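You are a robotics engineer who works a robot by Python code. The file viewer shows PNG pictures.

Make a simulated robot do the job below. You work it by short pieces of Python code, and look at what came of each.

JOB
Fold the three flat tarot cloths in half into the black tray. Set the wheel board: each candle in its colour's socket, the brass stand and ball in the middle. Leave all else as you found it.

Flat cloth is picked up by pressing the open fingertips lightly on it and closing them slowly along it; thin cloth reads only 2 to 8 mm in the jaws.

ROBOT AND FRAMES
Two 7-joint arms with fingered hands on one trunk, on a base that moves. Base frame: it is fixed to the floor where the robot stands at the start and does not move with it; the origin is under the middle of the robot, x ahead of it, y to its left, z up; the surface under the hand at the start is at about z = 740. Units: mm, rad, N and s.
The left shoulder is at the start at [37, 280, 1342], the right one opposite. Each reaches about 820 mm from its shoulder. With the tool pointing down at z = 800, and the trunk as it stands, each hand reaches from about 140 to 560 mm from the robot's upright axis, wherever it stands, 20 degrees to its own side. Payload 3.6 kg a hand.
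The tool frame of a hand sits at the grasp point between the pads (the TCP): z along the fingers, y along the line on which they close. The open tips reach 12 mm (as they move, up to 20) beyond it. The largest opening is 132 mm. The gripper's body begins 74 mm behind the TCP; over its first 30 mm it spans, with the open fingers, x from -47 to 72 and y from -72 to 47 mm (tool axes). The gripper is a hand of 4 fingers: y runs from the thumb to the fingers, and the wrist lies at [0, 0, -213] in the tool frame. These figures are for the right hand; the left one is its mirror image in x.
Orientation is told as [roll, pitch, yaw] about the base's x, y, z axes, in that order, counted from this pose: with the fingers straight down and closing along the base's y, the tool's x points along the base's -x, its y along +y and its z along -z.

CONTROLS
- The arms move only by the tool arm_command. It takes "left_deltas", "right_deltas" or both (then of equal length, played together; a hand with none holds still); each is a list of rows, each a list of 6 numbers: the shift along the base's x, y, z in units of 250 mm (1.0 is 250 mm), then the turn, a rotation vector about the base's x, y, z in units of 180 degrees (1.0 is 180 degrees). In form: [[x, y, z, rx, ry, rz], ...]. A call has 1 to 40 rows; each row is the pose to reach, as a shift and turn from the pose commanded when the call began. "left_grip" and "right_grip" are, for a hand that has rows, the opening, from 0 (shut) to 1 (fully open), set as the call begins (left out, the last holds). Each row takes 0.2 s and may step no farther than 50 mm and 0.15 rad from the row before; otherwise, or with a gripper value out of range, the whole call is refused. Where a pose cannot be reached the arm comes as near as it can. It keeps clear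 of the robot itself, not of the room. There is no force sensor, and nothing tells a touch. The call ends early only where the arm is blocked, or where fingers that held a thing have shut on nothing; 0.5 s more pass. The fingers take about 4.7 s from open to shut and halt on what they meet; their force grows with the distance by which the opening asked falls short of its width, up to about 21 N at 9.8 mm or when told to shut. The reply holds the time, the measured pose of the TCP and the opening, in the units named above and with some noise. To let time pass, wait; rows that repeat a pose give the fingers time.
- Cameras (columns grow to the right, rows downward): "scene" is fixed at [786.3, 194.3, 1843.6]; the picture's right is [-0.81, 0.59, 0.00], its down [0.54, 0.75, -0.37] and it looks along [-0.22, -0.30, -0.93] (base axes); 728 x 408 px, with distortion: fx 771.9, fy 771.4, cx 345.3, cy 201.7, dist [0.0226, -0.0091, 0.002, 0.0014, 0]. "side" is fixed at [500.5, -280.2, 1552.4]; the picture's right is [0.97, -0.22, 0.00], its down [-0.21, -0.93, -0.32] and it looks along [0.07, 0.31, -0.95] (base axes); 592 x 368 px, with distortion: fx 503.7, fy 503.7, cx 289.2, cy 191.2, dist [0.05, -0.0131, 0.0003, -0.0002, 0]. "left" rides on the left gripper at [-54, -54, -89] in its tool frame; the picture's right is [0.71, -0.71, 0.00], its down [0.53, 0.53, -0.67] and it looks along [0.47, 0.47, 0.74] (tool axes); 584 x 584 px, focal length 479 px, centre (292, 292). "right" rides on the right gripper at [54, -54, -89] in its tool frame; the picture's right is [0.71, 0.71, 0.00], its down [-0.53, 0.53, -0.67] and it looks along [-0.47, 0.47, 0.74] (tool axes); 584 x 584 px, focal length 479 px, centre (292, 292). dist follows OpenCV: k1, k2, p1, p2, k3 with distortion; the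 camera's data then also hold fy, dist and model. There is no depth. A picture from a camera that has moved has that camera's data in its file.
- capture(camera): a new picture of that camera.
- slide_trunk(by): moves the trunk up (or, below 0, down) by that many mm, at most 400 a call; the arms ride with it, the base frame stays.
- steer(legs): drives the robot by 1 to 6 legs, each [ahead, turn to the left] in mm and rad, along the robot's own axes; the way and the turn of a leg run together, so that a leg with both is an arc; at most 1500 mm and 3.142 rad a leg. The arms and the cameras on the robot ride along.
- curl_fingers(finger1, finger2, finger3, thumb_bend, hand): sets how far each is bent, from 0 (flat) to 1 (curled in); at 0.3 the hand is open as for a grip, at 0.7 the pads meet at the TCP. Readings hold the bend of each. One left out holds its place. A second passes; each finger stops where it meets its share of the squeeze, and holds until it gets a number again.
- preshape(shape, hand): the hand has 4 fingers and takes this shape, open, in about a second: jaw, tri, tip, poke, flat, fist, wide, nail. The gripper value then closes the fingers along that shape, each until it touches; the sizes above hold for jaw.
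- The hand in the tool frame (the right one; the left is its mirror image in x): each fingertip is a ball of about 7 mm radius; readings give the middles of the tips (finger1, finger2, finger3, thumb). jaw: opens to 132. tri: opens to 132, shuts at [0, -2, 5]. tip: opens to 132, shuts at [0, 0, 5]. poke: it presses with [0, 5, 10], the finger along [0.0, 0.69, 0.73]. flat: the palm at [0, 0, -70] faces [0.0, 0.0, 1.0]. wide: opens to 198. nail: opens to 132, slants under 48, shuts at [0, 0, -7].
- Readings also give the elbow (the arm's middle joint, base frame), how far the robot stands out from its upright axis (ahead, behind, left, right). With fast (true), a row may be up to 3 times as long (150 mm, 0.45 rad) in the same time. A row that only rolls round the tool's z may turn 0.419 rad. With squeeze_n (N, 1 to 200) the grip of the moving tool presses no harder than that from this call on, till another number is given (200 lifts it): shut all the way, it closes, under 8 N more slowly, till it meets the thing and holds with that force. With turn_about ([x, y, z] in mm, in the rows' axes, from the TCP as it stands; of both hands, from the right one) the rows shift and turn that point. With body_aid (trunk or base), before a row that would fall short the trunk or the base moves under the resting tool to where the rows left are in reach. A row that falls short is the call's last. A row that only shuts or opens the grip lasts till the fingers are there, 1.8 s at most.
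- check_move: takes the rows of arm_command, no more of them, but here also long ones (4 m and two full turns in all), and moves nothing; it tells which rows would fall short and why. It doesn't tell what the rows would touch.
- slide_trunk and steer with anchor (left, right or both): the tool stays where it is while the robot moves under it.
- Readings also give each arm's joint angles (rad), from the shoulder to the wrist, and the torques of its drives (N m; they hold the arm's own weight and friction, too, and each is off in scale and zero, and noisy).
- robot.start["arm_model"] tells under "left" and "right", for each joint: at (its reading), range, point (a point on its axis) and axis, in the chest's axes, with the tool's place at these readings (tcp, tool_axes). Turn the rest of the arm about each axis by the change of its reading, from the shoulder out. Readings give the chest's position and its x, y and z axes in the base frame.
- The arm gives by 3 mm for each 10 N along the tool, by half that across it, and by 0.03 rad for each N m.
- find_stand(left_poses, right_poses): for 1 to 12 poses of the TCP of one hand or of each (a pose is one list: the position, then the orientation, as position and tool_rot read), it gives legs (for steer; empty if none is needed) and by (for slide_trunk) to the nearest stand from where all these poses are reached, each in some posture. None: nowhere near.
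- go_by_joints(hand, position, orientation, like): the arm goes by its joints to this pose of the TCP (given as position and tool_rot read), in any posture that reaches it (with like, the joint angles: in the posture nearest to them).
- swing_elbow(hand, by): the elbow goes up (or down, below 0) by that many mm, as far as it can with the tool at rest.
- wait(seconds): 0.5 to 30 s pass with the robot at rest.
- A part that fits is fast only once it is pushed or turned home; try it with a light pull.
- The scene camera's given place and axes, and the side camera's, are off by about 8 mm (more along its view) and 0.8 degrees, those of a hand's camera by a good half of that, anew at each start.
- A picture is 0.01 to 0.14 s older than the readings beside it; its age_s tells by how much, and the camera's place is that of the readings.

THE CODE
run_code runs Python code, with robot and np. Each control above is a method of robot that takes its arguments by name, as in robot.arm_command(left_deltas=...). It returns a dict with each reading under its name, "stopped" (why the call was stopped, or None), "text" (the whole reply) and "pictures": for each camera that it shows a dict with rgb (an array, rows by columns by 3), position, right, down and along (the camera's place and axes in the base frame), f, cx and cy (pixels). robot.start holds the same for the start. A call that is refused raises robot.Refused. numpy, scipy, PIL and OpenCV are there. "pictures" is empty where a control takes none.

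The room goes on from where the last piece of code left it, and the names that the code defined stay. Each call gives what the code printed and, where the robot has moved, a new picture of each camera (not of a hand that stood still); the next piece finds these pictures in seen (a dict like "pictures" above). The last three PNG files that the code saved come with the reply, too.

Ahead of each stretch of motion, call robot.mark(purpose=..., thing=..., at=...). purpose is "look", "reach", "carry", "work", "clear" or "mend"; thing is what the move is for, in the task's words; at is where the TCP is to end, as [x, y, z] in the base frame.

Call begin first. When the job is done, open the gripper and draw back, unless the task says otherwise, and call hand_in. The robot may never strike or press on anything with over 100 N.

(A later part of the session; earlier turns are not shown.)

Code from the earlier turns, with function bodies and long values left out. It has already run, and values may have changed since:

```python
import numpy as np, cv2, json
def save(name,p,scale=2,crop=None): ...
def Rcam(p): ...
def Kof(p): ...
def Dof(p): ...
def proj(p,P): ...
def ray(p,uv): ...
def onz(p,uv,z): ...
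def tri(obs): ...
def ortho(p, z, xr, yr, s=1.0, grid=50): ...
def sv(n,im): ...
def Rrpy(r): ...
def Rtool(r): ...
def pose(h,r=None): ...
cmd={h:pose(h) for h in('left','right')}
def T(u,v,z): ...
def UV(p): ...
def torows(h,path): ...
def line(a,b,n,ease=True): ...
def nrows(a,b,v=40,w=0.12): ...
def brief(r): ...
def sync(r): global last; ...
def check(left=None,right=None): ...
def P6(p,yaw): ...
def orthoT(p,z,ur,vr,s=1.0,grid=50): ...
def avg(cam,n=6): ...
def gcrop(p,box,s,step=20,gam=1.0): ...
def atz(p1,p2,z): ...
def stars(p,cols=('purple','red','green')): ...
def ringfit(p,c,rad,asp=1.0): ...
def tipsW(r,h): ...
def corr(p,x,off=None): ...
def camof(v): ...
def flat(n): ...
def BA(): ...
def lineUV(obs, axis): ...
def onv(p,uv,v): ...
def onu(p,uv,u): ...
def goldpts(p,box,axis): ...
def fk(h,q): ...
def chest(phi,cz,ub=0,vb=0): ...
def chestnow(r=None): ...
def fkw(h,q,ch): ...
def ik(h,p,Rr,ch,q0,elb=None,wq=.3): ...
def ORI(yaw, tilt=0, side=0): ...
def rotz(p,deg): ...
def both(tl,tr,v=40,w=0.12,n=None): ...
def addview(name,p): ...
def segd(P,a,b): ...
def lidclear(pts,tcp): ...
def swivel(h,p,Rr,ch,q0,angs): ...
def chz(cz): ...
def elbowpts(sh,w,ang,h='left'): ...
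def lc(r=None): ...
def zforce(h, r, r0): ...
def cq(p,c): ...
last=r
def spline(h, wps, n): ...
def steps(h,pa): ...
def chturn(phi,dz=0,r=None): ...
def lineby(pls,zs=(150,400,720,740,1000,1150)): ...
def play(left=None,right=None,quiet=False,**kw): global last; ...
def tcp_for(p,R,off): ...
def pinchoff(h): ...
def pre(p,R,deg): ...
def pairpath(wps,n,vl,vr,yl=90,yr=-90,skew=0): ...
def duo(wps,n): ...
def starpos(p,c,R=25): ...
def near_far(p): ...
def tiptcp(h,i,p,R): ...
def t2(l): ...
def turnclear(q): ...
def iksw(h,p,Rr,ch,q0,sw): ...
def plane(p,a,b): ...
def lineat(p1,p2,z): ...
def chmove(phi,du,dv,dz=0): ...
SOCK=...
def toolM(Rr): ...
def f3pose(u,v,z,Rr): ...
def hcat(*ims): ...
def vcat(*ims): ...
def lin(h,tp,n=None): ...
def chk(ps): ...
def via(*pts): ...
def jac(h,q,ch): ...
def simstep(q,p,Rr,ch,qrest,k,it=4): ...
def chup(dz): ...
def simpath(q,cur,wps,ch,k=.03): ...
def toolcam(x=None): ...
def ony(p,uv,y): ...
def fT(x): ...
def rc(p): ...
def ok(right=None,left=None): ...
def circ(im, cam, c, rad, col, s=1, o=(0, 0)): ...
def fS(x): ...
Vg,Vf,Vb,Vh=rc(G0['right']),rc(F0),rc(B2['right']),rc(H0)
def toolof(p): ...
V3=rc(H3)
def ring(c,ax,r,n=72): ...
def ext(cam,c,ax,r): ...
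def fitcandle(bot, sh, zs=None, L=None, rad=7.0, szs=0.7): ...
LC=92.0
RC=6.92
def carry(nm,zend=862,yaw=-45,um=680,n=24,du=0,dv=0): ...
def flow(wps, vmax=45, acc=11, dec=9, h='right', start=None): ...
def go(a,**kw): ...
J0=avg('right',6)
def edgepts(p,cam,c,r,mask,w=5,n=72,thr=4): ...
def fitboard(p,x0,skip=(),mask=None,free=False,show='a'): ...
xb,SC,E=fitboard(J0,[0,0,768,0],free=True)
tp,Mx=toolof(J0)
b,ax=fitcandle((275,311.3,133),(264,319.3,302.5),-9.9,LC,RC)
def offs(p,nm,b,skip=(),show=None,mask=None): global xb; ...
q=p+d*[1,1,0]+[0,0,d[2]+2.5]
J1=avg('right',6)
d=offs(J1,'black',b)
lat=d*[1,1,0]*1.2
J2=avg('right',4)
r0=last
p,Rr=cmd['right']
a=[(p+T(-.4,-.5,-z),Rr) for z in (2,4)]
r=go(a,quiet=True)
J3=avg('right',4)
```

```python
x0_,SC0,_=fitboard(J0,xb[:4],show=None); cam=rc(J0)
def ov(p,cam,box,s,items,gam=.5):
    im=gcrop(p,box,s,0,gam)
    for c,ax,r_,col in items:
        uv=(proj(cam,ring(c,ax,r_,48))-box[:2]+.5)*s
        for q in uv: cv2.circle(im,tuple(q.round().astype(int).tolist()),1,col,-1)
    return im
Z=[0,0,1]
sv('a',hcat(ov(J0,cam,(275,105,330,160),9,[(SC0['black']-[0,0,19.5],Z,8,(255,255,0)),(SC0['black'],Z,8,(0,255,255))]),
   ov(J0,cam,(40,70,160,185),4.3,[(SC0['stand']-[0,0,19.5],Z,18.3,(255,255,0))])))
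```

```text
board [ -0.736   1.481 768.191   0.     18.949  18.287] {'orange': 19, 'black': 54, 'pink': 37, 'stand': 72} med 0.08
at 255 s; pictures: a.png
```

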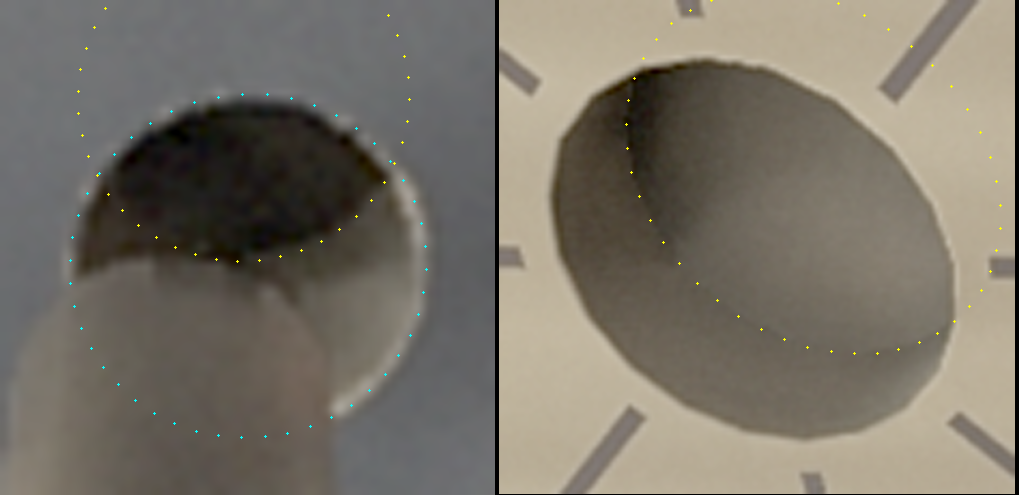

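```python
for nm,px in dict(yellow=(447.5,201.5),pink=(130.5,197),green=(26,309)).items(): print(nm,UV(np.ravel(onz(V3,px,839))).round(1))
for nm,px in dict(blue=(416,316),white=(289.7,314.5),red=(162.5,310.5),pink=(139.5,196.5),black=(291.5,203)).items(): print(nm,UV(np.ravel(onz(Vh,px,839))).round(1))
RK=dict(blue=(698.6,-478),white=(649.3,-478),red=(600.3,-476),green=(550.5,-475),yellow=(699.3,-428),pink=(600.8,-426),orange=(551,-425))
def leave(open_=0.26,up=52):
    p,Rr=cmd['right']
    robot.mark(purpose="clear",thing="candle set in its socket",at=list(map(float,p+[0,0,up])))
    return [(p+[0,0,z],Rr) for z in (2.5,3.5,6,18,38,up)]
def topick(nm,um=700,z=829,dv=2.0,du=0,yaw=-135,start=None):
    u,v=RK[nm]; u+=du; v+=dv; u0,v0,z0=UV((start or cmd['right'])[0])
    return flow([((u0+um)/2,v0-110,893,-58),(um,-130,893,-92),((um+u)/2,v+110,890,yaw+10),(u,v+14,882,yaw),(u,v,862,yaw),(u,v,z,yaw)],start=start)
a1=leave(); a2=topick('blue',start=a1[-1]); print(len(a2),steps('right',a1+a2),ok(a1+a2)); print([UV(p).round().tolist() for p,_ in a2])
```

```text
yellow [ 700.1 -427.6  839. ]
pink [ 600.2 -426.5  839. ]
green [ 549.2 -475.6  839. ]
blue [ 699.1 -478.1  839. ]
white [ 649.2 -477.6  839. ]
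red [ 599.4 -475.8  839. ]
pink [ 601. -425.  839.]
black [ 649.9 -427.1  839. ]
22 (np.float64(43.8), 0.107) True
[[640.0, 253.0, 880.0], [646.0, 234.0, 884.0], [655.0, 206.0, 888.0], [665.0, 167.0, 893.0], [675.0, 124.0, 893.0], [682.0, 81.0, 893.0], [688.0, 38.0, 893.0], [692.0, -6.0, 893.0], [695.0, -49.0, 893.0], [698.0, -93.0, 893.0], [700.0, -137.0, 893.0], [702.0, -181.0, 893.0], [702.0, -225.0, 892.0], [701.0, -268.0, 892.0], [700.0, -312.0, 891.0], [699.0, -356.0, 890.0], [699.0, -400.0, 889.0], [699.0, -441.0, 886.0], [699.0, -471.0, 875.0], [699.0, -476.0, 852.0], [699.0, -476.0, 836.0], [699.0, -476.0, 829.0]]
at 255 s; pictures: scene, side
```

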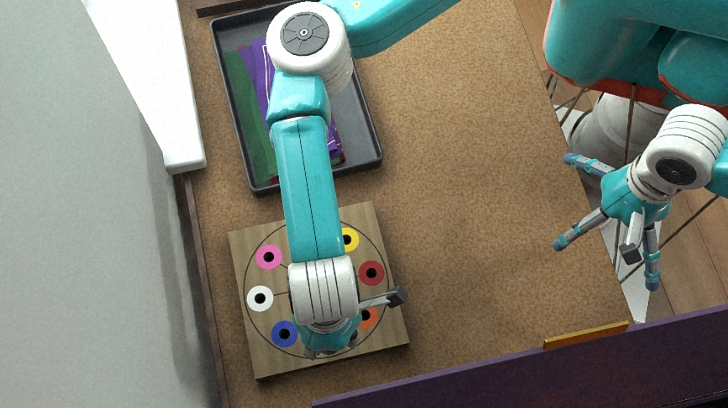

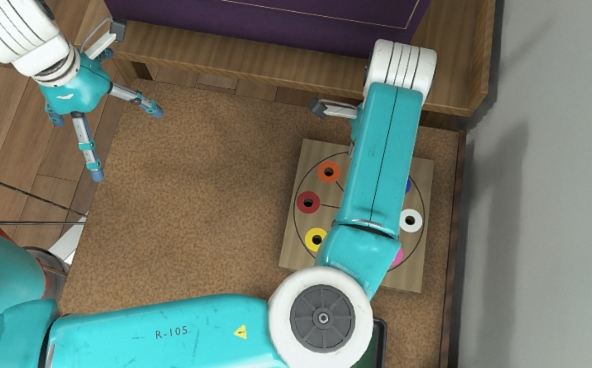

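```python
RK=dict(blue=(699.1,-478.1),white=(649.2,-477.7),red=(599.6,-475.9),green=(549.4,-475.5),yellow=(700,-427.7),pink=(600.2,-426.2),orange=(550.2,-425.2))
r=go(leave(),right_grip=0.26,quiet=True); K0=avg('right',2); sv('b',K0['rgb'])
a=topick('blue'); robot.mark(purpose="reach",thing="blue candle",at=list(map(float,a[-1][0])))
r=go(a); print(r['right_joint angles'])
K1=avg('right',5); sv('a',gcrop(K1,(200,130,380,390),3.8,20,0.7))
```

```text
t 261.6 stopped None base [13.1, -25.7, 0.643] chest [22.1, -19.4, 1078.2]
  left [320.4, 104.8, 889.9] uv [255.906 219.434 889.9  ] [-0.124, 0.01, 1.389] w 130.7 elb [163.1, 360.0, 1172.1]
  right [462.1, -709.0, 829.0] uv [ 698.247 -478.193  829.   ] [0.002, -0.003, -2.747] w 33.1 elb [282.8, -516.1, 1163.2]
[1.585, 2.368, -2.538, 1.028, 2.347, -1.072, 0.436]
at 262 s; pictures: scene, right, side, b.png, a.png
```

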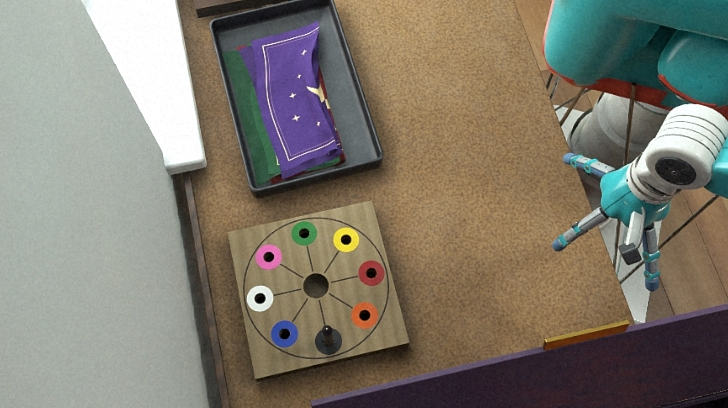

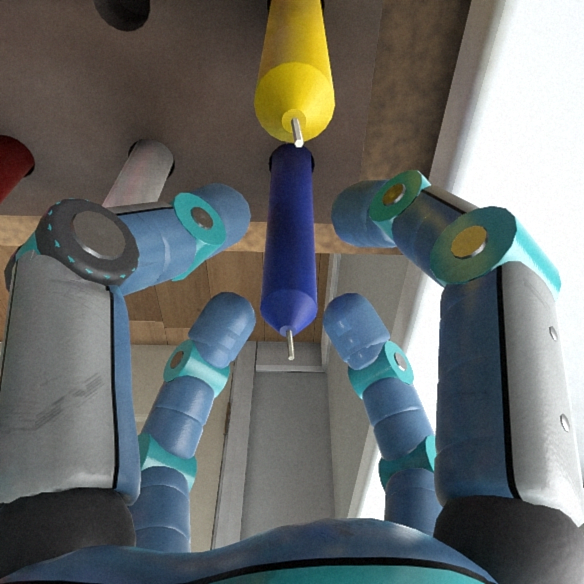

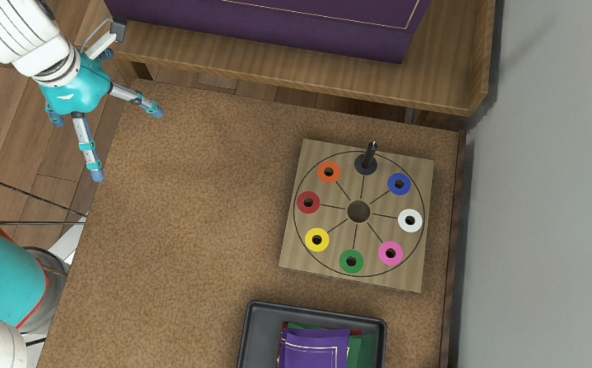

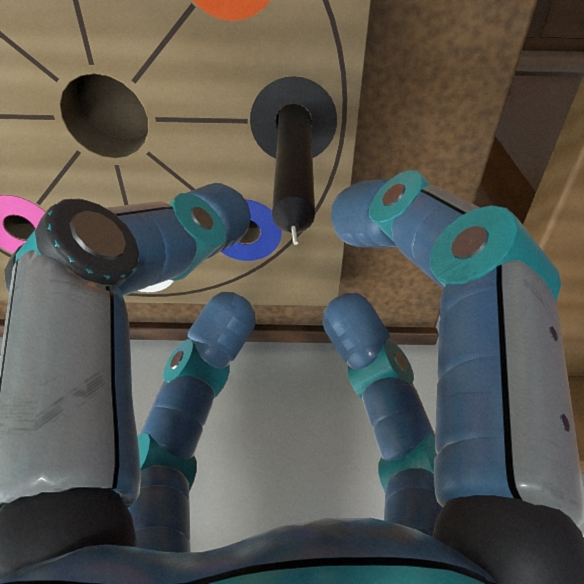

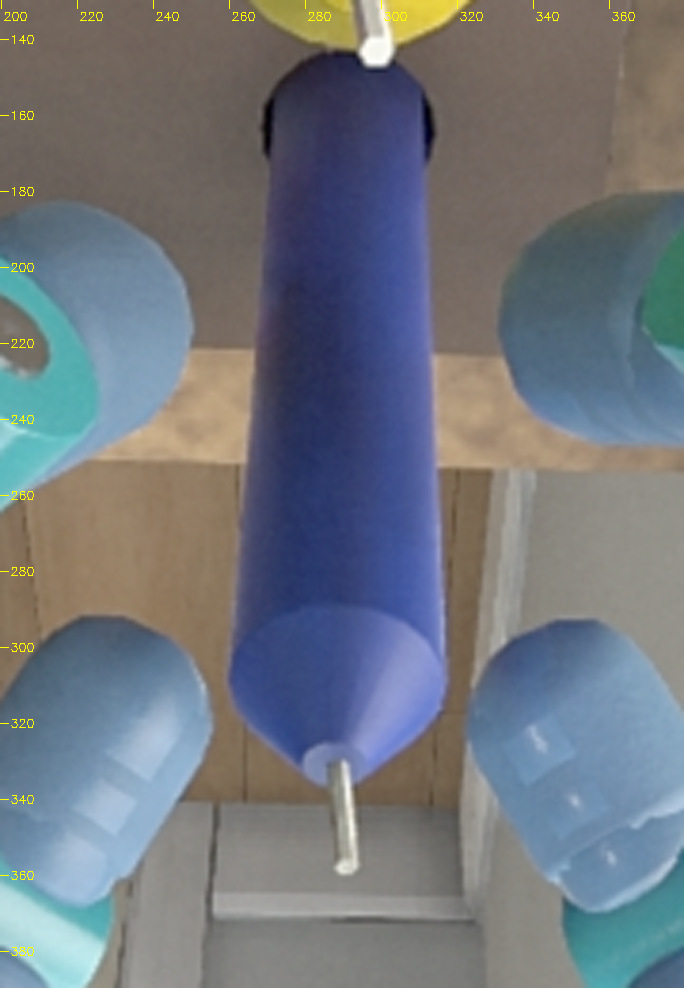

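```python
def grasp(du=0,dv=0):
    p,Rr=cmd['right']; q=p+T(du,dv,0)
    r=play(right=[(q,Rr)]*(1 if du==0 and dv==0 else 6),right_grip=0.0,squeeze_n=10,quiet=True)
    print('w',r['right_gripper_width'],r['right_fingertips']); return r
r=grasp(0.3,2.8)
K2=avg('right',4); sv('b',gcrop(K2,(200,130,380,390),3.8,20,0.7))
assert r['right_gripper_width']<11
u0,v0,z0=UV(cmd['right'][0]); u1,v1=SOCK['blue']
a=flow([(u0,v0,z0+30,-135),(u0-4,v0+4,888,-135),(664,-436,904,-134),(668,-370,908,-128),(684,-200,908,-108),(688,0,902,-80),(u1-2,v1-28,882,-48),(u1-1.6,v1+2.2,857,-45)])
print(len(a),[UV(p).round().tolist() for p,_ in a[:8]])
robot.mark(purpose="carry",thing="blue candle to the blue socket",at=list(map(float,T(u1,v1,830))))
r=go(a); print(r['right_joint angles'])
K3=avg('right',6); sv('a',gcrop(K3,(210,70,370,390),3.2,10,0.6))
```

```text
w 8.6 [[10.6, -0.1, 5.4], [-0.5, 10.9, 5.0], [-11.4, -0.1, 6.2], [-0.4, -11.2, 4.9]]
22 [[699.0, -473.0, 838.0], [699.0, -473.0, 858.0], [695.0, -469.0, 888.0], [668.0, -443.0, 903.0], [663.0, -401.0, 907.0], [669.0, -357.0, 908.0], [673.0, -313.0, 908.0], [678.0, -269.0, 908.0]]
t 268.2 stopped None base [13.1, -25.7, 0.643] chest [22.5, -19.1, 1077.9]
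  left [320.6, 105.0, 889.8] uv [256.014 219.696 889.8  ] [-0.124, 0.012, 1.389] w 130.7 elb [163.1, 360.0, 1172.1]
  right [732.5, -48.9, 856.5] uv [695.455 235.138 856.5  ] [0.002, -0.002, -1.182] w 8.6 elb [531.1, -259.1, 1084.9]
[1.272, 1.126, -1.155, 1.131, 1.578, -1.518, 0.52]
at 268 s; pictures: scene, right, side, b.png, a.png
```

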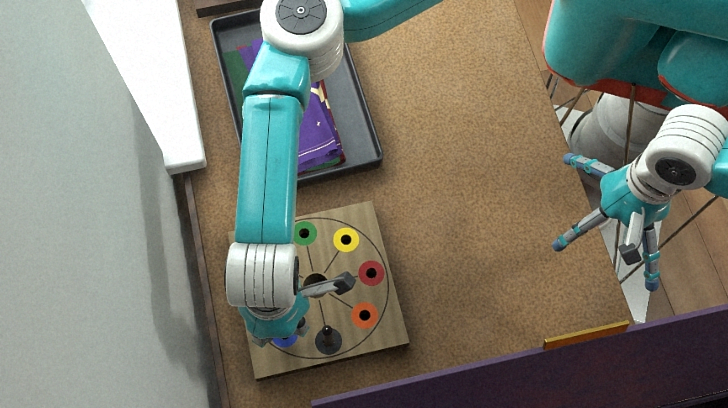

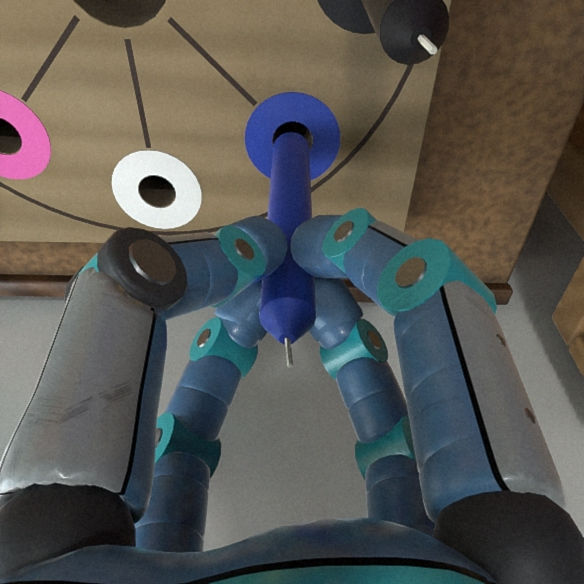

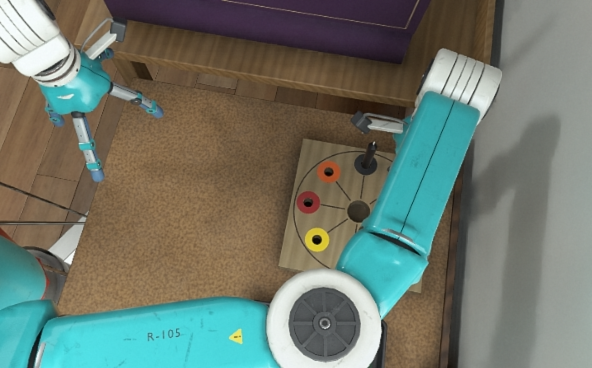

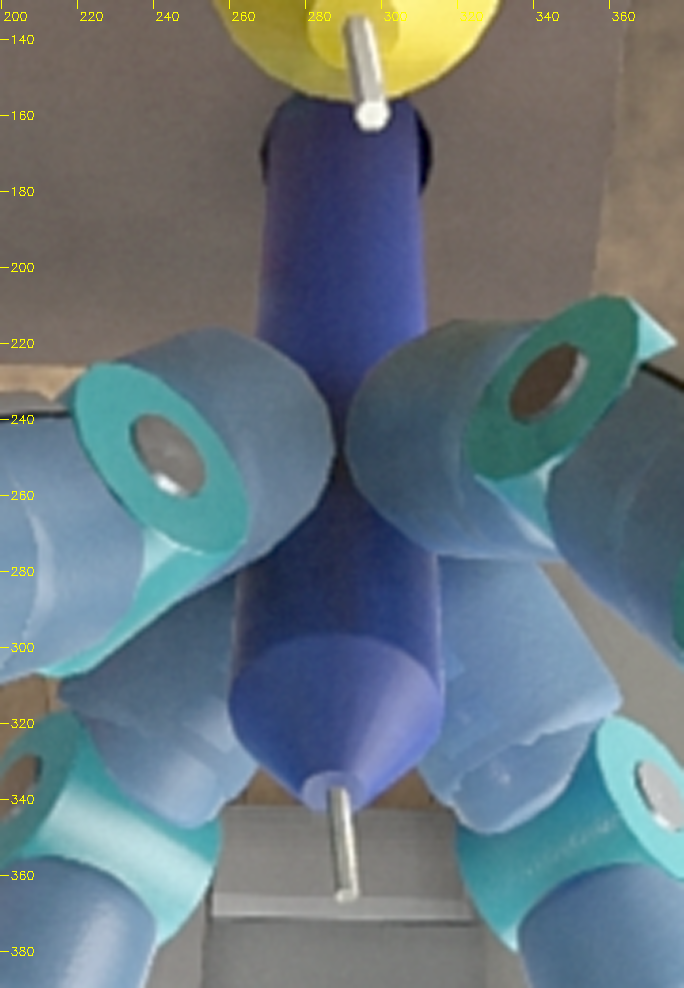

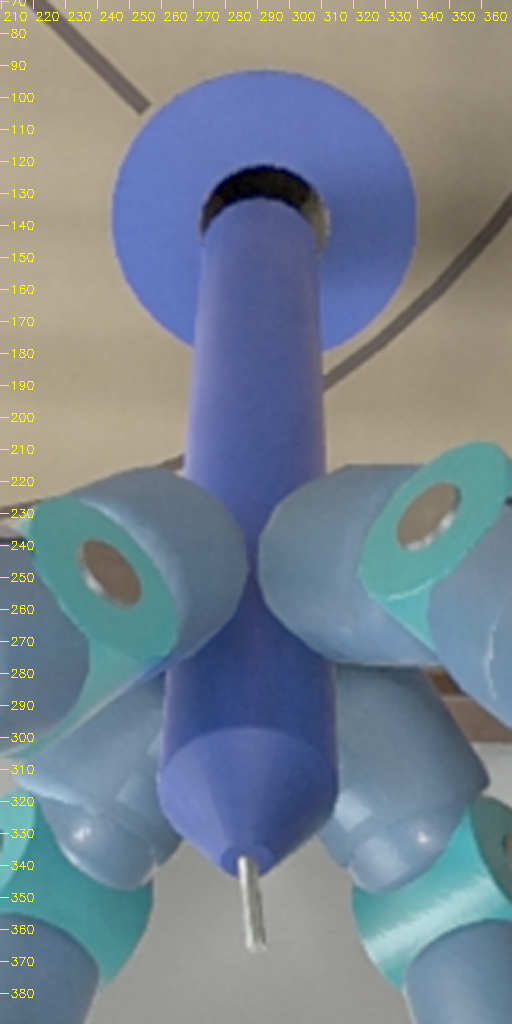

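```python
def measure(p,nm,bot,sh,zs=-10.2,skip=()):
    b,ax=fitcandle(bot,sh,zs,LC,RC); d=offs(p,nm,b,skip=skip)
    tp,Mx=toolof(p); cam=rc(p); _,SC,_=fitboard(p,xb[:4],skip=skip,show=None)
    box=(255,105,330,175)
    sv('a',hcat(gcrop(p,box,7,10,.55),ov(p,cam,box,7,[(tp+Mx@b,Mx@ax,RC,(255,255,0)),(SC[nm],Z,8,(0,255,255))],.55)))
    return b,ax,d
b,ax,d=measure(K3,'blue',(272.5,308.3,131.5),(259,315.3,297),skip=('black',))
```

```text
bottom [-0.56  0.57 81.81] shoulder [ -1.32   1.04 -10.18] L 92.0 tilt 0.6 res [ 0.1 -0.1 -0.  -0.1  0.1  0.   0.  -0. ]
board [ -0.152   1.353 768.295   0.003  18.932  18.163] {'blue': 54, 'white': 56, 'pink': 33, 'stand': 20} med 0.07
need (u,v,z) [-0.36  0.66 -6.74] told-cmd [ 0.67 -1.42 -0.15]
board [ -0.159   1.355 768.3     0.003  18.931  18.169] {'blue': 54, 'white': 56, 'pink': 33, 'stand': 20} med 0.07
at 268 s; pictures: a.png
```

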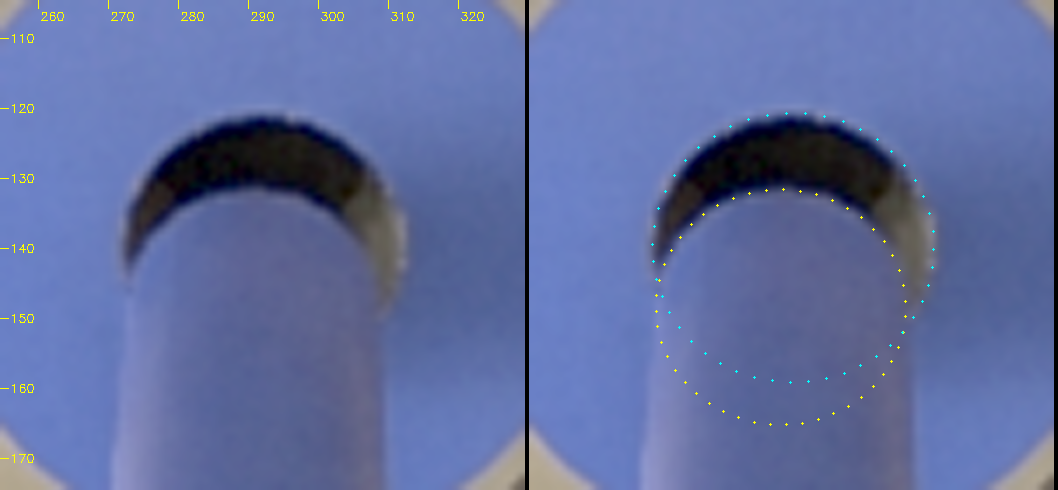

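```python
def insert(nm,d,b,skip=(),depth=19.5,press=1.7,thing=None):
    r0=last; p,Rr=cmd['right']; lat=d*[1,1,0]; h=-d[2]; tot=h+depth+press
    zs=[h*.35,h-.5,h+4.5,h+12,tot-3,tot]
    a=[(p+lat+[0,0,-z],Rr) for z in zs]
    robot.mark(purpose="work",thing=thing or nm+" candle into its socket",at=list(map(float,a[-1][0])))
    r=go(a,quiet=True); print('lag',round(r['right_position'][2]-cmd['right'][0][2],2),'F',zforce('right',r,r0).round(1),r['right_gripper_width'])
    J=avg('right',4); d2=offs(J,nm,b,skip=skip); sv('a',gcrop(J,(200,90,380,390),3.2,20,0.6)); return J,d2
K4,d2=insert('blue',d,b,skip=('black',))
```

```text
lag 1.44 F [-0.1  0.5  4.9] 8.6
board [ -0.116   1.127 768.119   0.003  18.939  18.173] {'blue': 50, 'white': 39, 'pink': 18, 'stand': 28} med 0.06
need (u,v,z) [ 0.09 -0.46 19.01] told-cmd [ 0.56 -1.43  1.86]
at 270 s; pictures: scene, right, side, a.png
```

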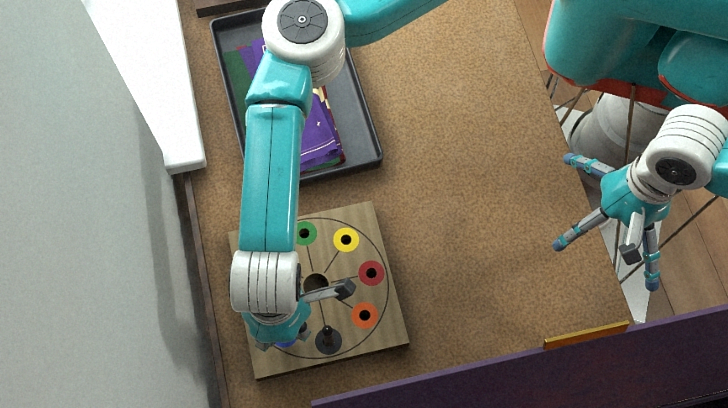

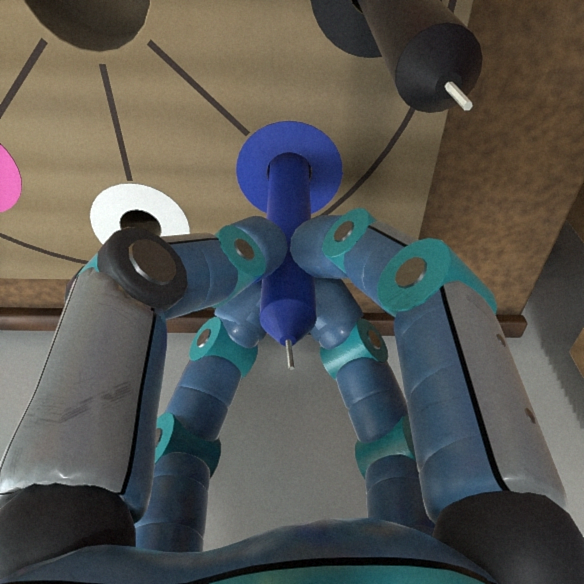

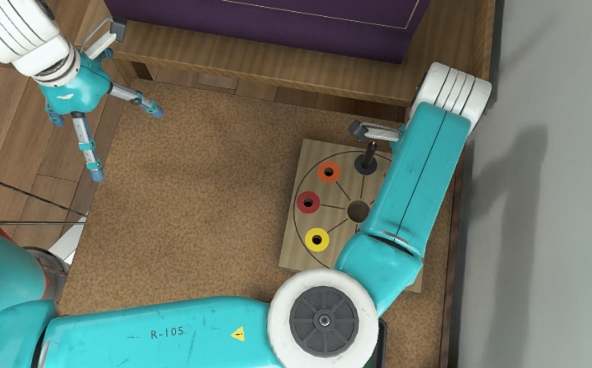

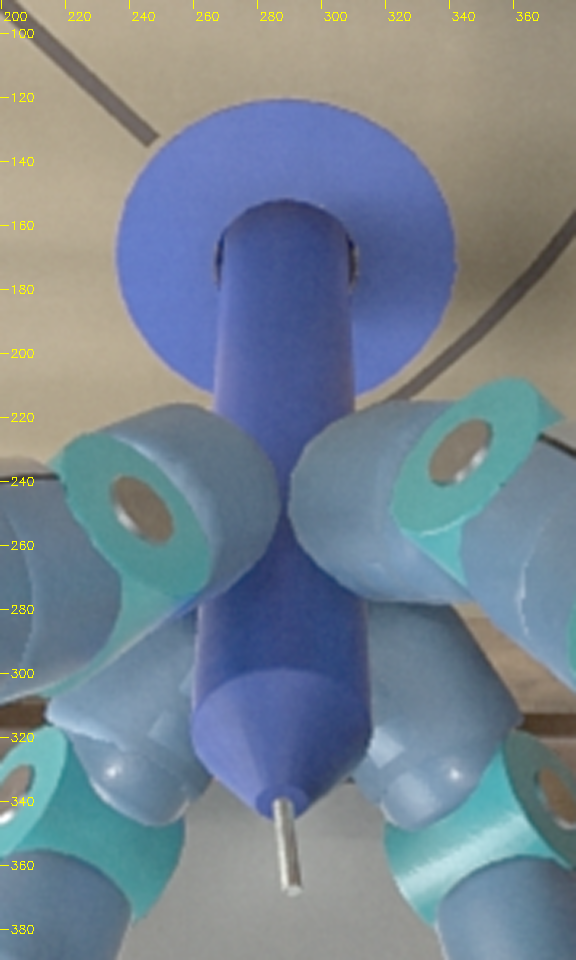

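```python
a1=leave(); a2=topick('white',um=705,dv=4,du=.3,start=a1[-1])
assert ok(a1+a2)
r=go(a1,right_grip=0.26,quiet=True)
a=topick('white',um=705,dv=4,du=.3); robot.mark(purpose="reach",thing="white candle",at=list(map(float,a[-1][0])))
r=go(a); print(r['right_joint angles'])
K1=avg('right',5); sv('a',gcrop(K1,(200,130,380,390),3.8,20,1))
```

```text
t 276.2 stopped None base [13.1, -25.7, 0.643] chest [21.7, -19.7, 1082.9]
  left [320.4, 104.9, 889.9] uv [255.868 219.527 889.9  ] [-0.124, 0.011, 1.389] w 130.7 elb [162.9, 360.0, 1174.0]
  right [417.8, -687.6, 829.1] uv [ 649.13  -475.374  829.1  ] [-0.001, 0.0, -2.747] w 33.5 elb [268.1, -506.1, 1211.8]
[1.213, 2.396, -2.449, 1.311, 2.567, -0.866, 0.356]
at 276 s; pictures: scene, right, side, a.png
```

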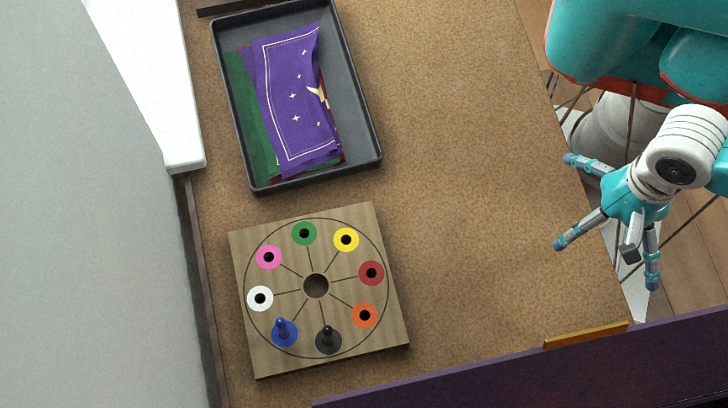

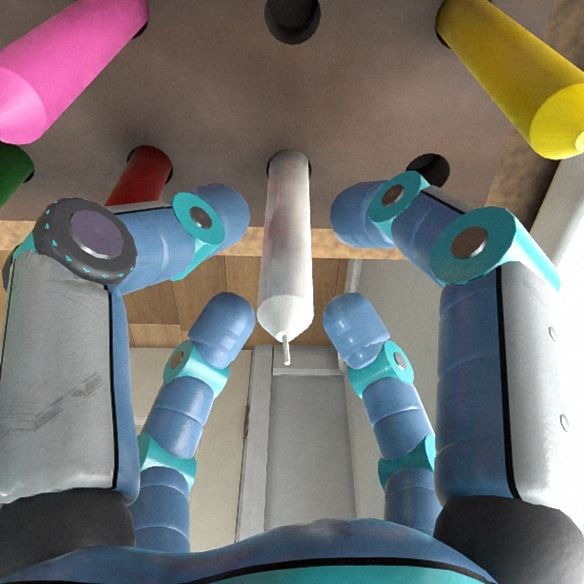

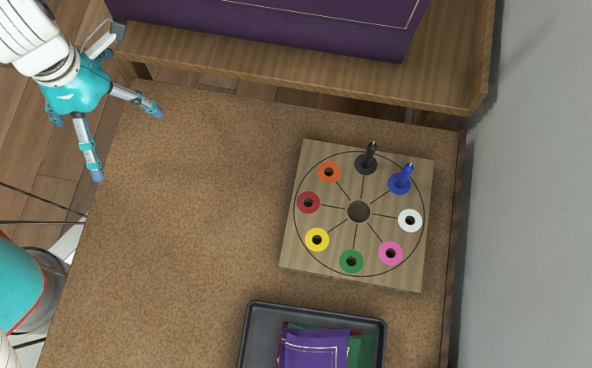

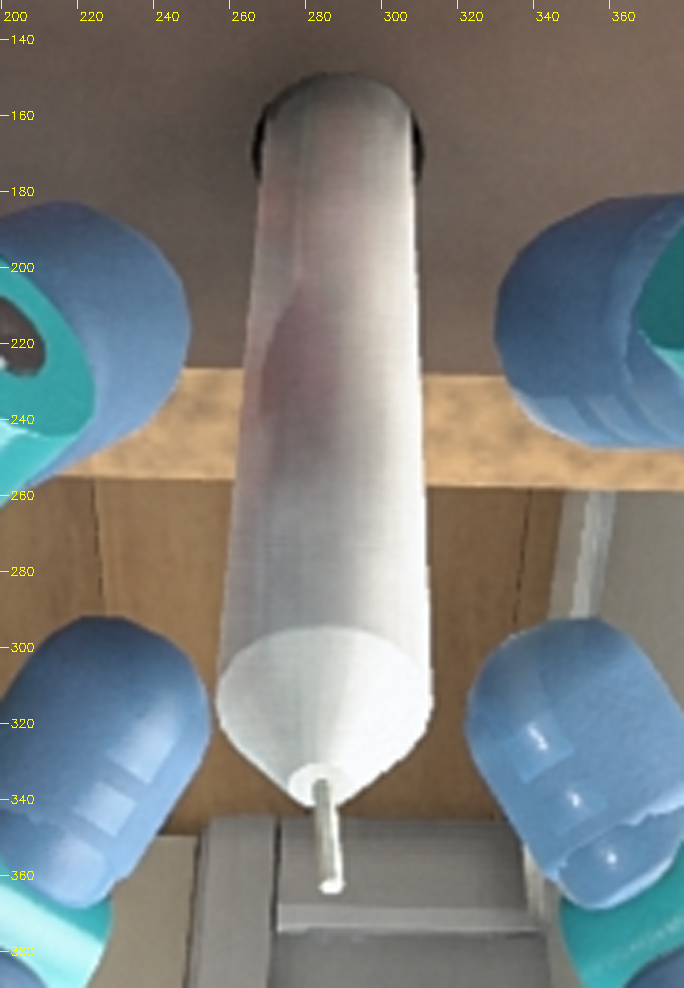

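```python
r=grasp(); assert r['right_gripper_width']<11
u0,v0,z0=UV(cmd['right'][0]); u1,v1=SOCK['white']
a=flow([(u0,v0,z0+30,-135),(u0+1,v0+8,892,-135),(660,-410,906,-132),(684,-220,908,-110),(702,-20,900,-78),(u1-2,v1-28,880,-48),(u1-1.6,v1+2.6,856.5,-45)])
print(len(a),[UV(p).round().tolist() for p,_ in a[:6]])
robot.mark(purpose="carry",thing="white candle to the white socket",at=list(map(float,T(u1,v1,830))))
r=go(a); print(r['right_joint angles'])
K3=avg('right',6)
def zoom(p): sv('a',hcat(gcrop(p,(255,105,330,175),7,10,.7),gcrop(p,(250,280,330,350),7,10,.7)))
zoom(K3)
```

```text
w 10.5 [[9.6, -0.6, 4.8], [0.8, 10.5, 4.9], [-11.2, 0.1, 5.1], [-0.3, -11.0, 5.6]]
21 [[650.0, -474.0, 838.0], [650.0, -474.0, 858.0], [650.0, -468.0, 888.0], [656.0, -431.0, 904.0], [663.0, -388.0, 907.0], [669.0, -344.0, 907.0]]
t 282.7 stopped None base [13.1, -25.7, 0.643] chest [22.5, -19.0, 1078.4]
  left [320.7, 105.0, 889.8] uv [256.106 219.734 889.8  ] [-0.124, 0.012, 1.389] w 130.7 elb [163.1, 360.1, 1172.1]
  right [731.4, -111.6, 855.5] uv [718.433 176.79  855.5  ] [0.004, 0.002, -1.184] w 10.5 elb [520.1, -311.1, 1079.9]
[1.119, 1.264, -1.007, 1.246, 1.553, -1.536, 0.469]
at 283 s; pictures: scene, right, side, a.png
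```

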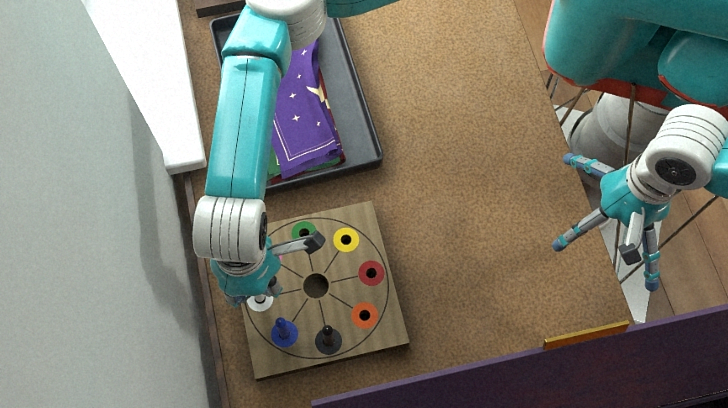

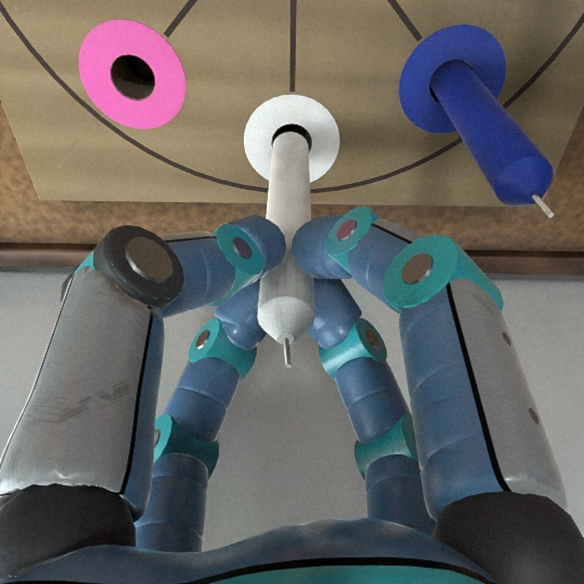

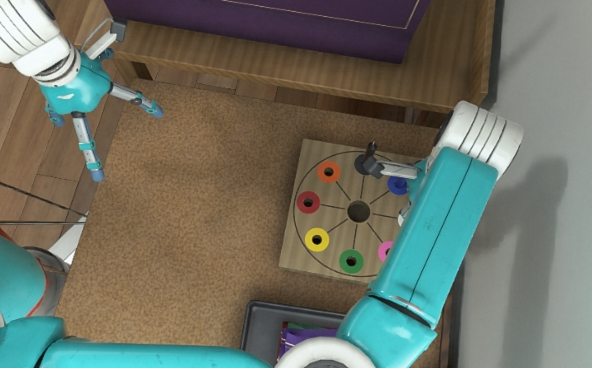

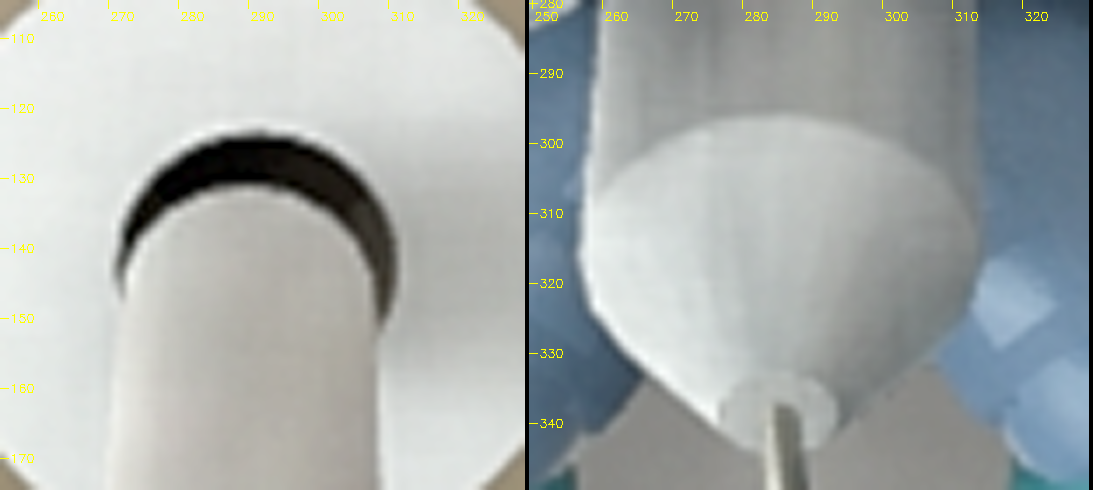

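```python
b,ax,d=measure(K3,'white',(272,308,130.7),(257,313.7,296),skip=('black',))
assert np.hypot(*d[:2])<2.5 and ax[2]>.998
K4,d2=insert('white',d,b,skip=('black',))
```

```text
bottom [-0.39  0.18 81.6 ] shoulder [ -1.28   0.38 -10.38] L 92.0 tilt 0.6 res [ 0.3 -0.3 -0.   0.1 -0.1 -0.  -0.3 -0. ]
board [ -0.343   1.348 768.504   0.003  18.949  18.28 ] {'blue': 61, 'white': 55, 'pink': 72} med 0.07
need (u,v,z) [ 0.48  0.41 -5.76] told-cmd [ 0.3  -1.57 -0.63]
board [ -0.343   1.348 768.505   0.003  18.949  18.28 ] {'blue': 61, 'white': 55, 'pink': 72} med 0.07
lag 0.86 F [-0.7  0.4  2.5] 10.5
board [ -0.28    1.371 768.474   0.002  18.947  18.28 ] {'blue': 62, 'white': 47, 'pink': 72} med 0.07
need (u,v,z) [ 0.36 -0.41 19.49] told-cmd [-0.02 -1.22  1.05]
at 284 s; pictures: scene, right, side, a.png
```

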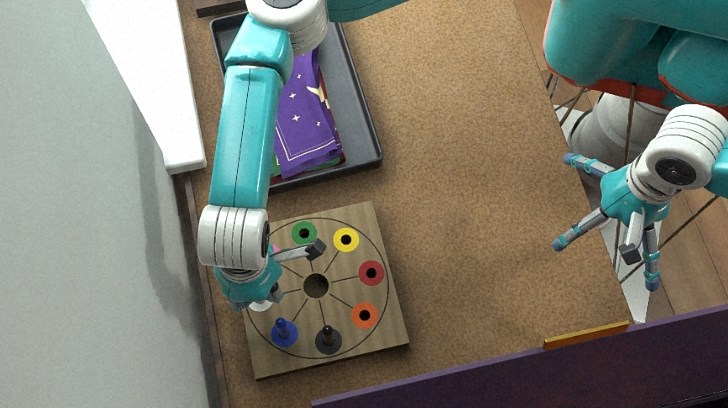

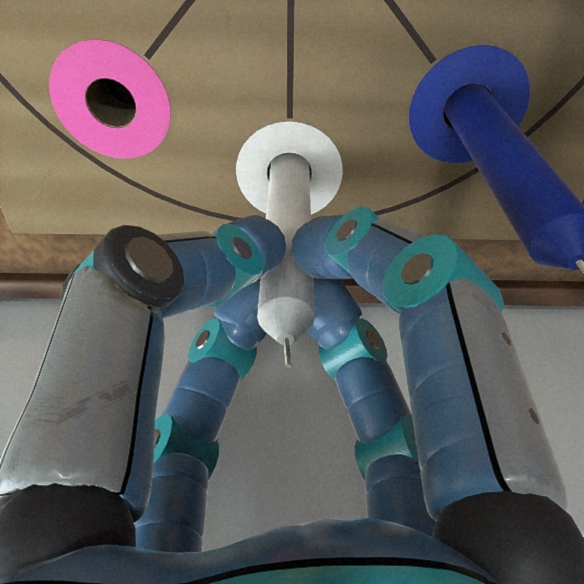

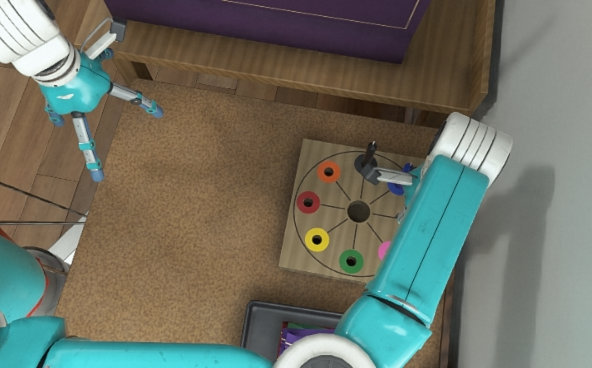

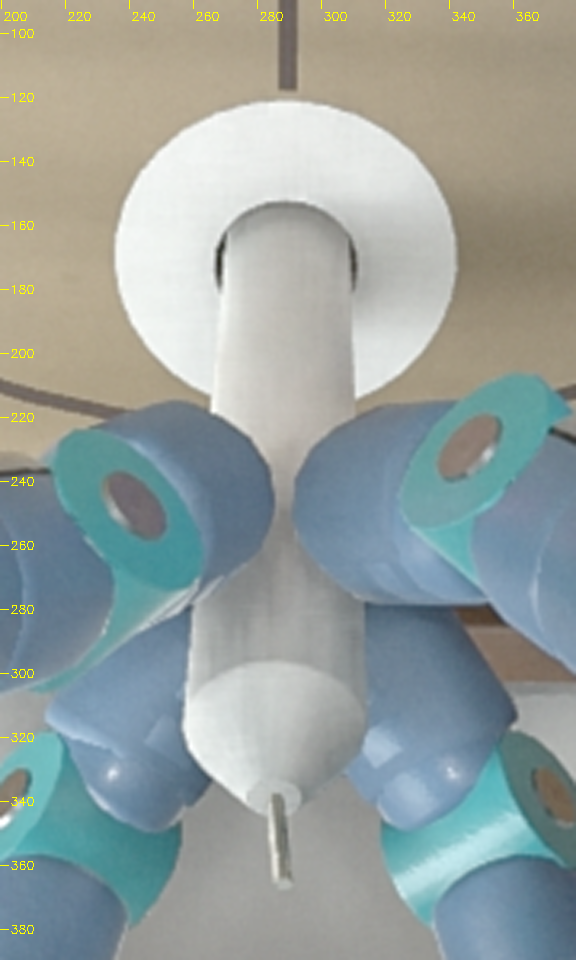

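```python
RK['stand']=(581.5,-367.5); RK['ball']=(671,-370)
def coarse(*pts,step=80):
    out=[]; a=cmd['right']
    for u,v,z,y in pts:
        bb=(T(u,v,z),ORI(y)); n=max(1,int(np.linalg.norm(bb[0]-a[0])//step)+1); out+=line(a,bb,n,False); a=bb
    return out
u0,v0,_=UV(cmd['right'][0])
for nm in ('pink','red','orange','green','stand'):
    u,v=RK[nm]; zg=829 if nm!='stand' else 790
    for lab,mids in (('direct',[(700,-130,890,-90),((700+u)/2,v+110,888,-125)]),('bow',[(710,-130,890,-90),(700,-340,885,-125),((700+u)/2,v+10,882,-135)])):
        ps=coarse((u0,v0,882,-45),*mids,(u,v,878,-135),(u,v,zg,-135),(u,v,895 if nm!='stand' else 850,-135),*[(m[0],m[1],905,m[3]) for m in mids[::-1]],(*SOCK[nm],860,-45))
        print(nm,lab,len(ps),chk(ps)[:150])
```

```text
pink direct 21 every row is in reach
pink bow 23 every row is in reach
red direct 24 every row is in reach
red bow 24 every row is in reach
orange direct 22 every row is in reach
orange bow 24 every row is in reach
green direct 22 every row is in reach
green bow 23 every row is in reach
stand direct 20 every row is in reach
stand bow 23 every row is in reach
at 284 s; pictures: scene, side
```

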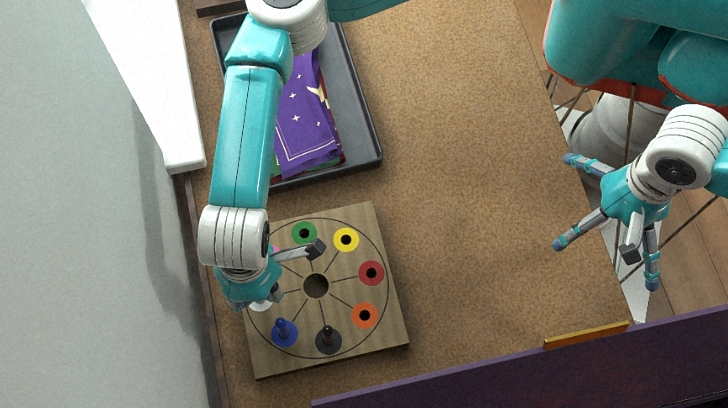

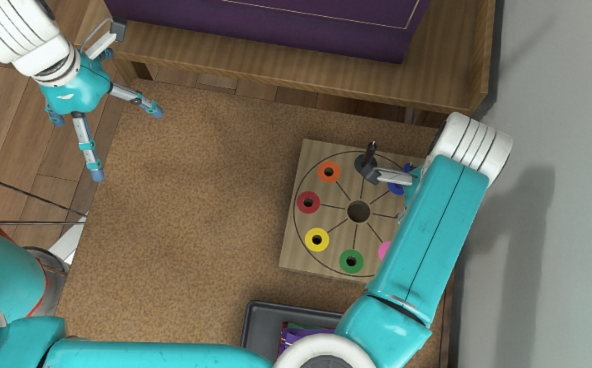

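```python
def fetch(nm,um=700,dv=4,du=.2,**k):
    a1=leave(); a2=topick(nm,um=um,dv=dv,du=du,start=a1[-1],**k)
    assert ok(a1+a2)
    r=go(a1,right_grip=0.26,quiet=True)
    a=topick(nm,um=um,dv=dv,du=du,**k); robot.mark(purpose="reach",thing=nm+" candle",at=list(map(float,a[-1][0])))
    r=go(a); print(r['right_joint angles'])
    K=avg('right',5); sv('a',gcrop(K,(200,130,380,390),3.8,20,.8)); return K
K1=fetch('pink')
```

```text
t 290.4 stopped None base [13.1, -25.7, 0.643] chest [22.0, -19.6, 1078.2]
  left [320.2, 104.8, 890.0] uv [255.721 219.358 890.   ] [-0.126, 0.01, 1.389] w 130.7 elb [163.1, 360.1, 1172.1]
  right [390.9, -621.8, 829.3] uv [ 599.097 -424.877  829.3  ] [0.004, 0.002, -2.749] w 34.7 elb [270.9, -474.8, 1263.1]
[0.777, 2.454, -2.201, 1.724, 2.707, -0.614, 0.356]
at 290 s; pictures: scene, right, side, a.png
```

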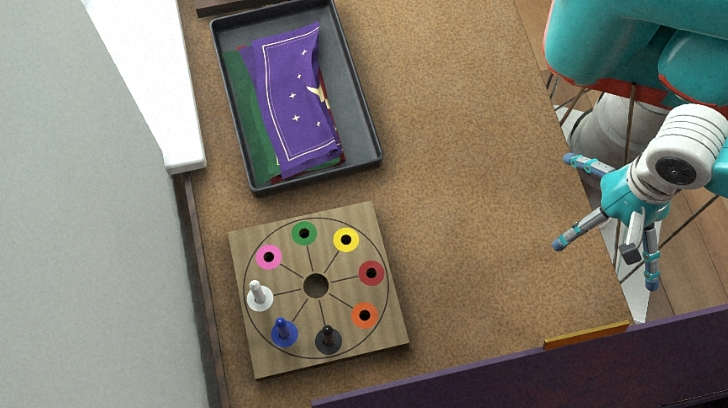

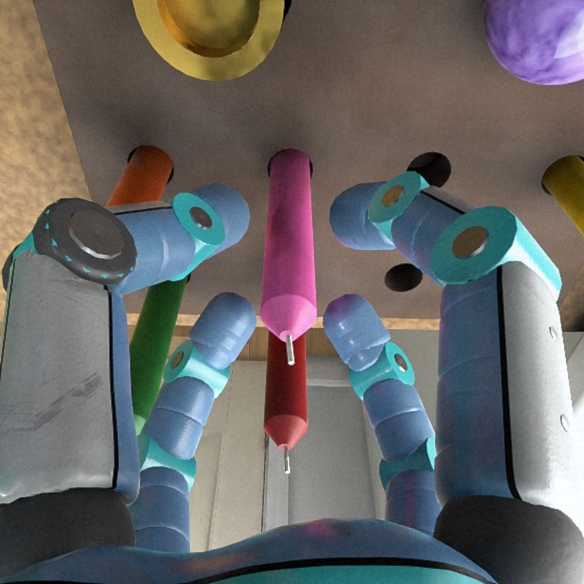

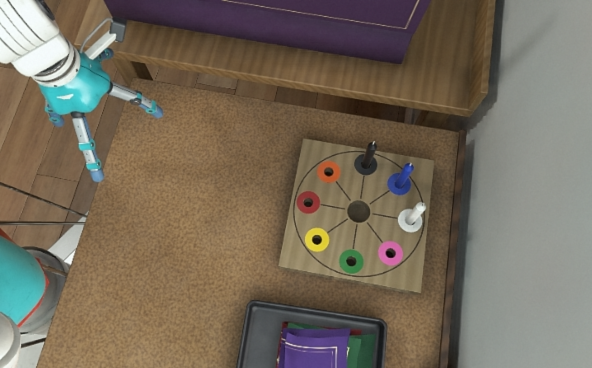

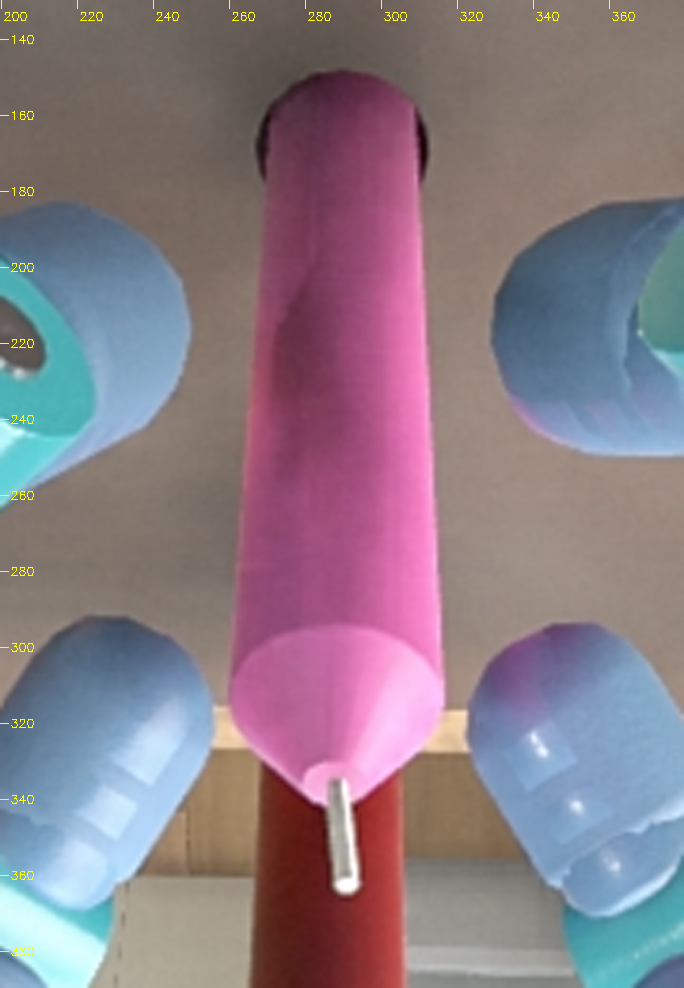

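```python
def bring(nm,mids,du=-1.2,dv=2.9,gr=(0,0)):
    u0,v0,z0=UV(cmd['right'][0]); u0+=gr[0]; v0+=gr[1]; u1,v1=SOCK[nm]
    def path(start=None): return flow([(u0,v0,z0+30,-135)]+[(m[0]+u0,m[1]+v0,*m[2:]) if i<1 else m for i,m in enumerate(mids)]+[(u1+(mids[-1][0]-u1)*.1,v1-28,880,-48),(u1+du,v1+dv,856.5,-45)],start=start)
    assert ok(path())
    r=grasp(*gr); assert r['right_gripper_width']<12
    a=path(); print(len(a),[UV(p).round().tolist() for p,_ in a[:6]])
    robot.mark(purpose="carry",thing=f"{nm} candle to the {nm} socket",at=list(map(float,T(u1,v1,830))))
    r=go(a); print(r['right_joint angles'])
    K=avg('right',6); zoom(K); return K
K3=bring('pink',[(4,6,890,-135),(640,-385,903,-130),(688,-230,906,-108),(696,-50,898,-76)])
```

```text
w 8.6 [[11.1, -0.5, 4.6], [-0.4, 13.7, 4.7], [-12.2, 0.6, 4.7], [-0.7, -8.4, 4.8]]
20 [[600.0, -422.0, 838.0], [600.0, -422.0, 858.0], [604.0, -417.0, 888.0], [632.0, -394.0, 902.0], [657.0, -358.0, 904.0], [671.0, -316.0, 905.0]]
t 296.7 stopped None base [13.1, -25.7, 0.643] chest [22.4, -19.2, 1078.5]
  left [320.7, 105.0, 889.8] uv [256.106 219.734 889.8  ] [-0.124, 0.01, 1.389] w 130.7 elb [163.1, 360.1, 1172.1]
  right [688.0, -154.9, 856.0] uv [694.907 120.177 856.   ] [-0.002, -0.002, -1.182] w 8.6 elb [494.1, -371.0, 1066.0]
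[0.822, 1.389, -0.695, 1.525, 1.51, -1.593, 0.552]
at 297 s; pictures: scene, right, side, a.png
```

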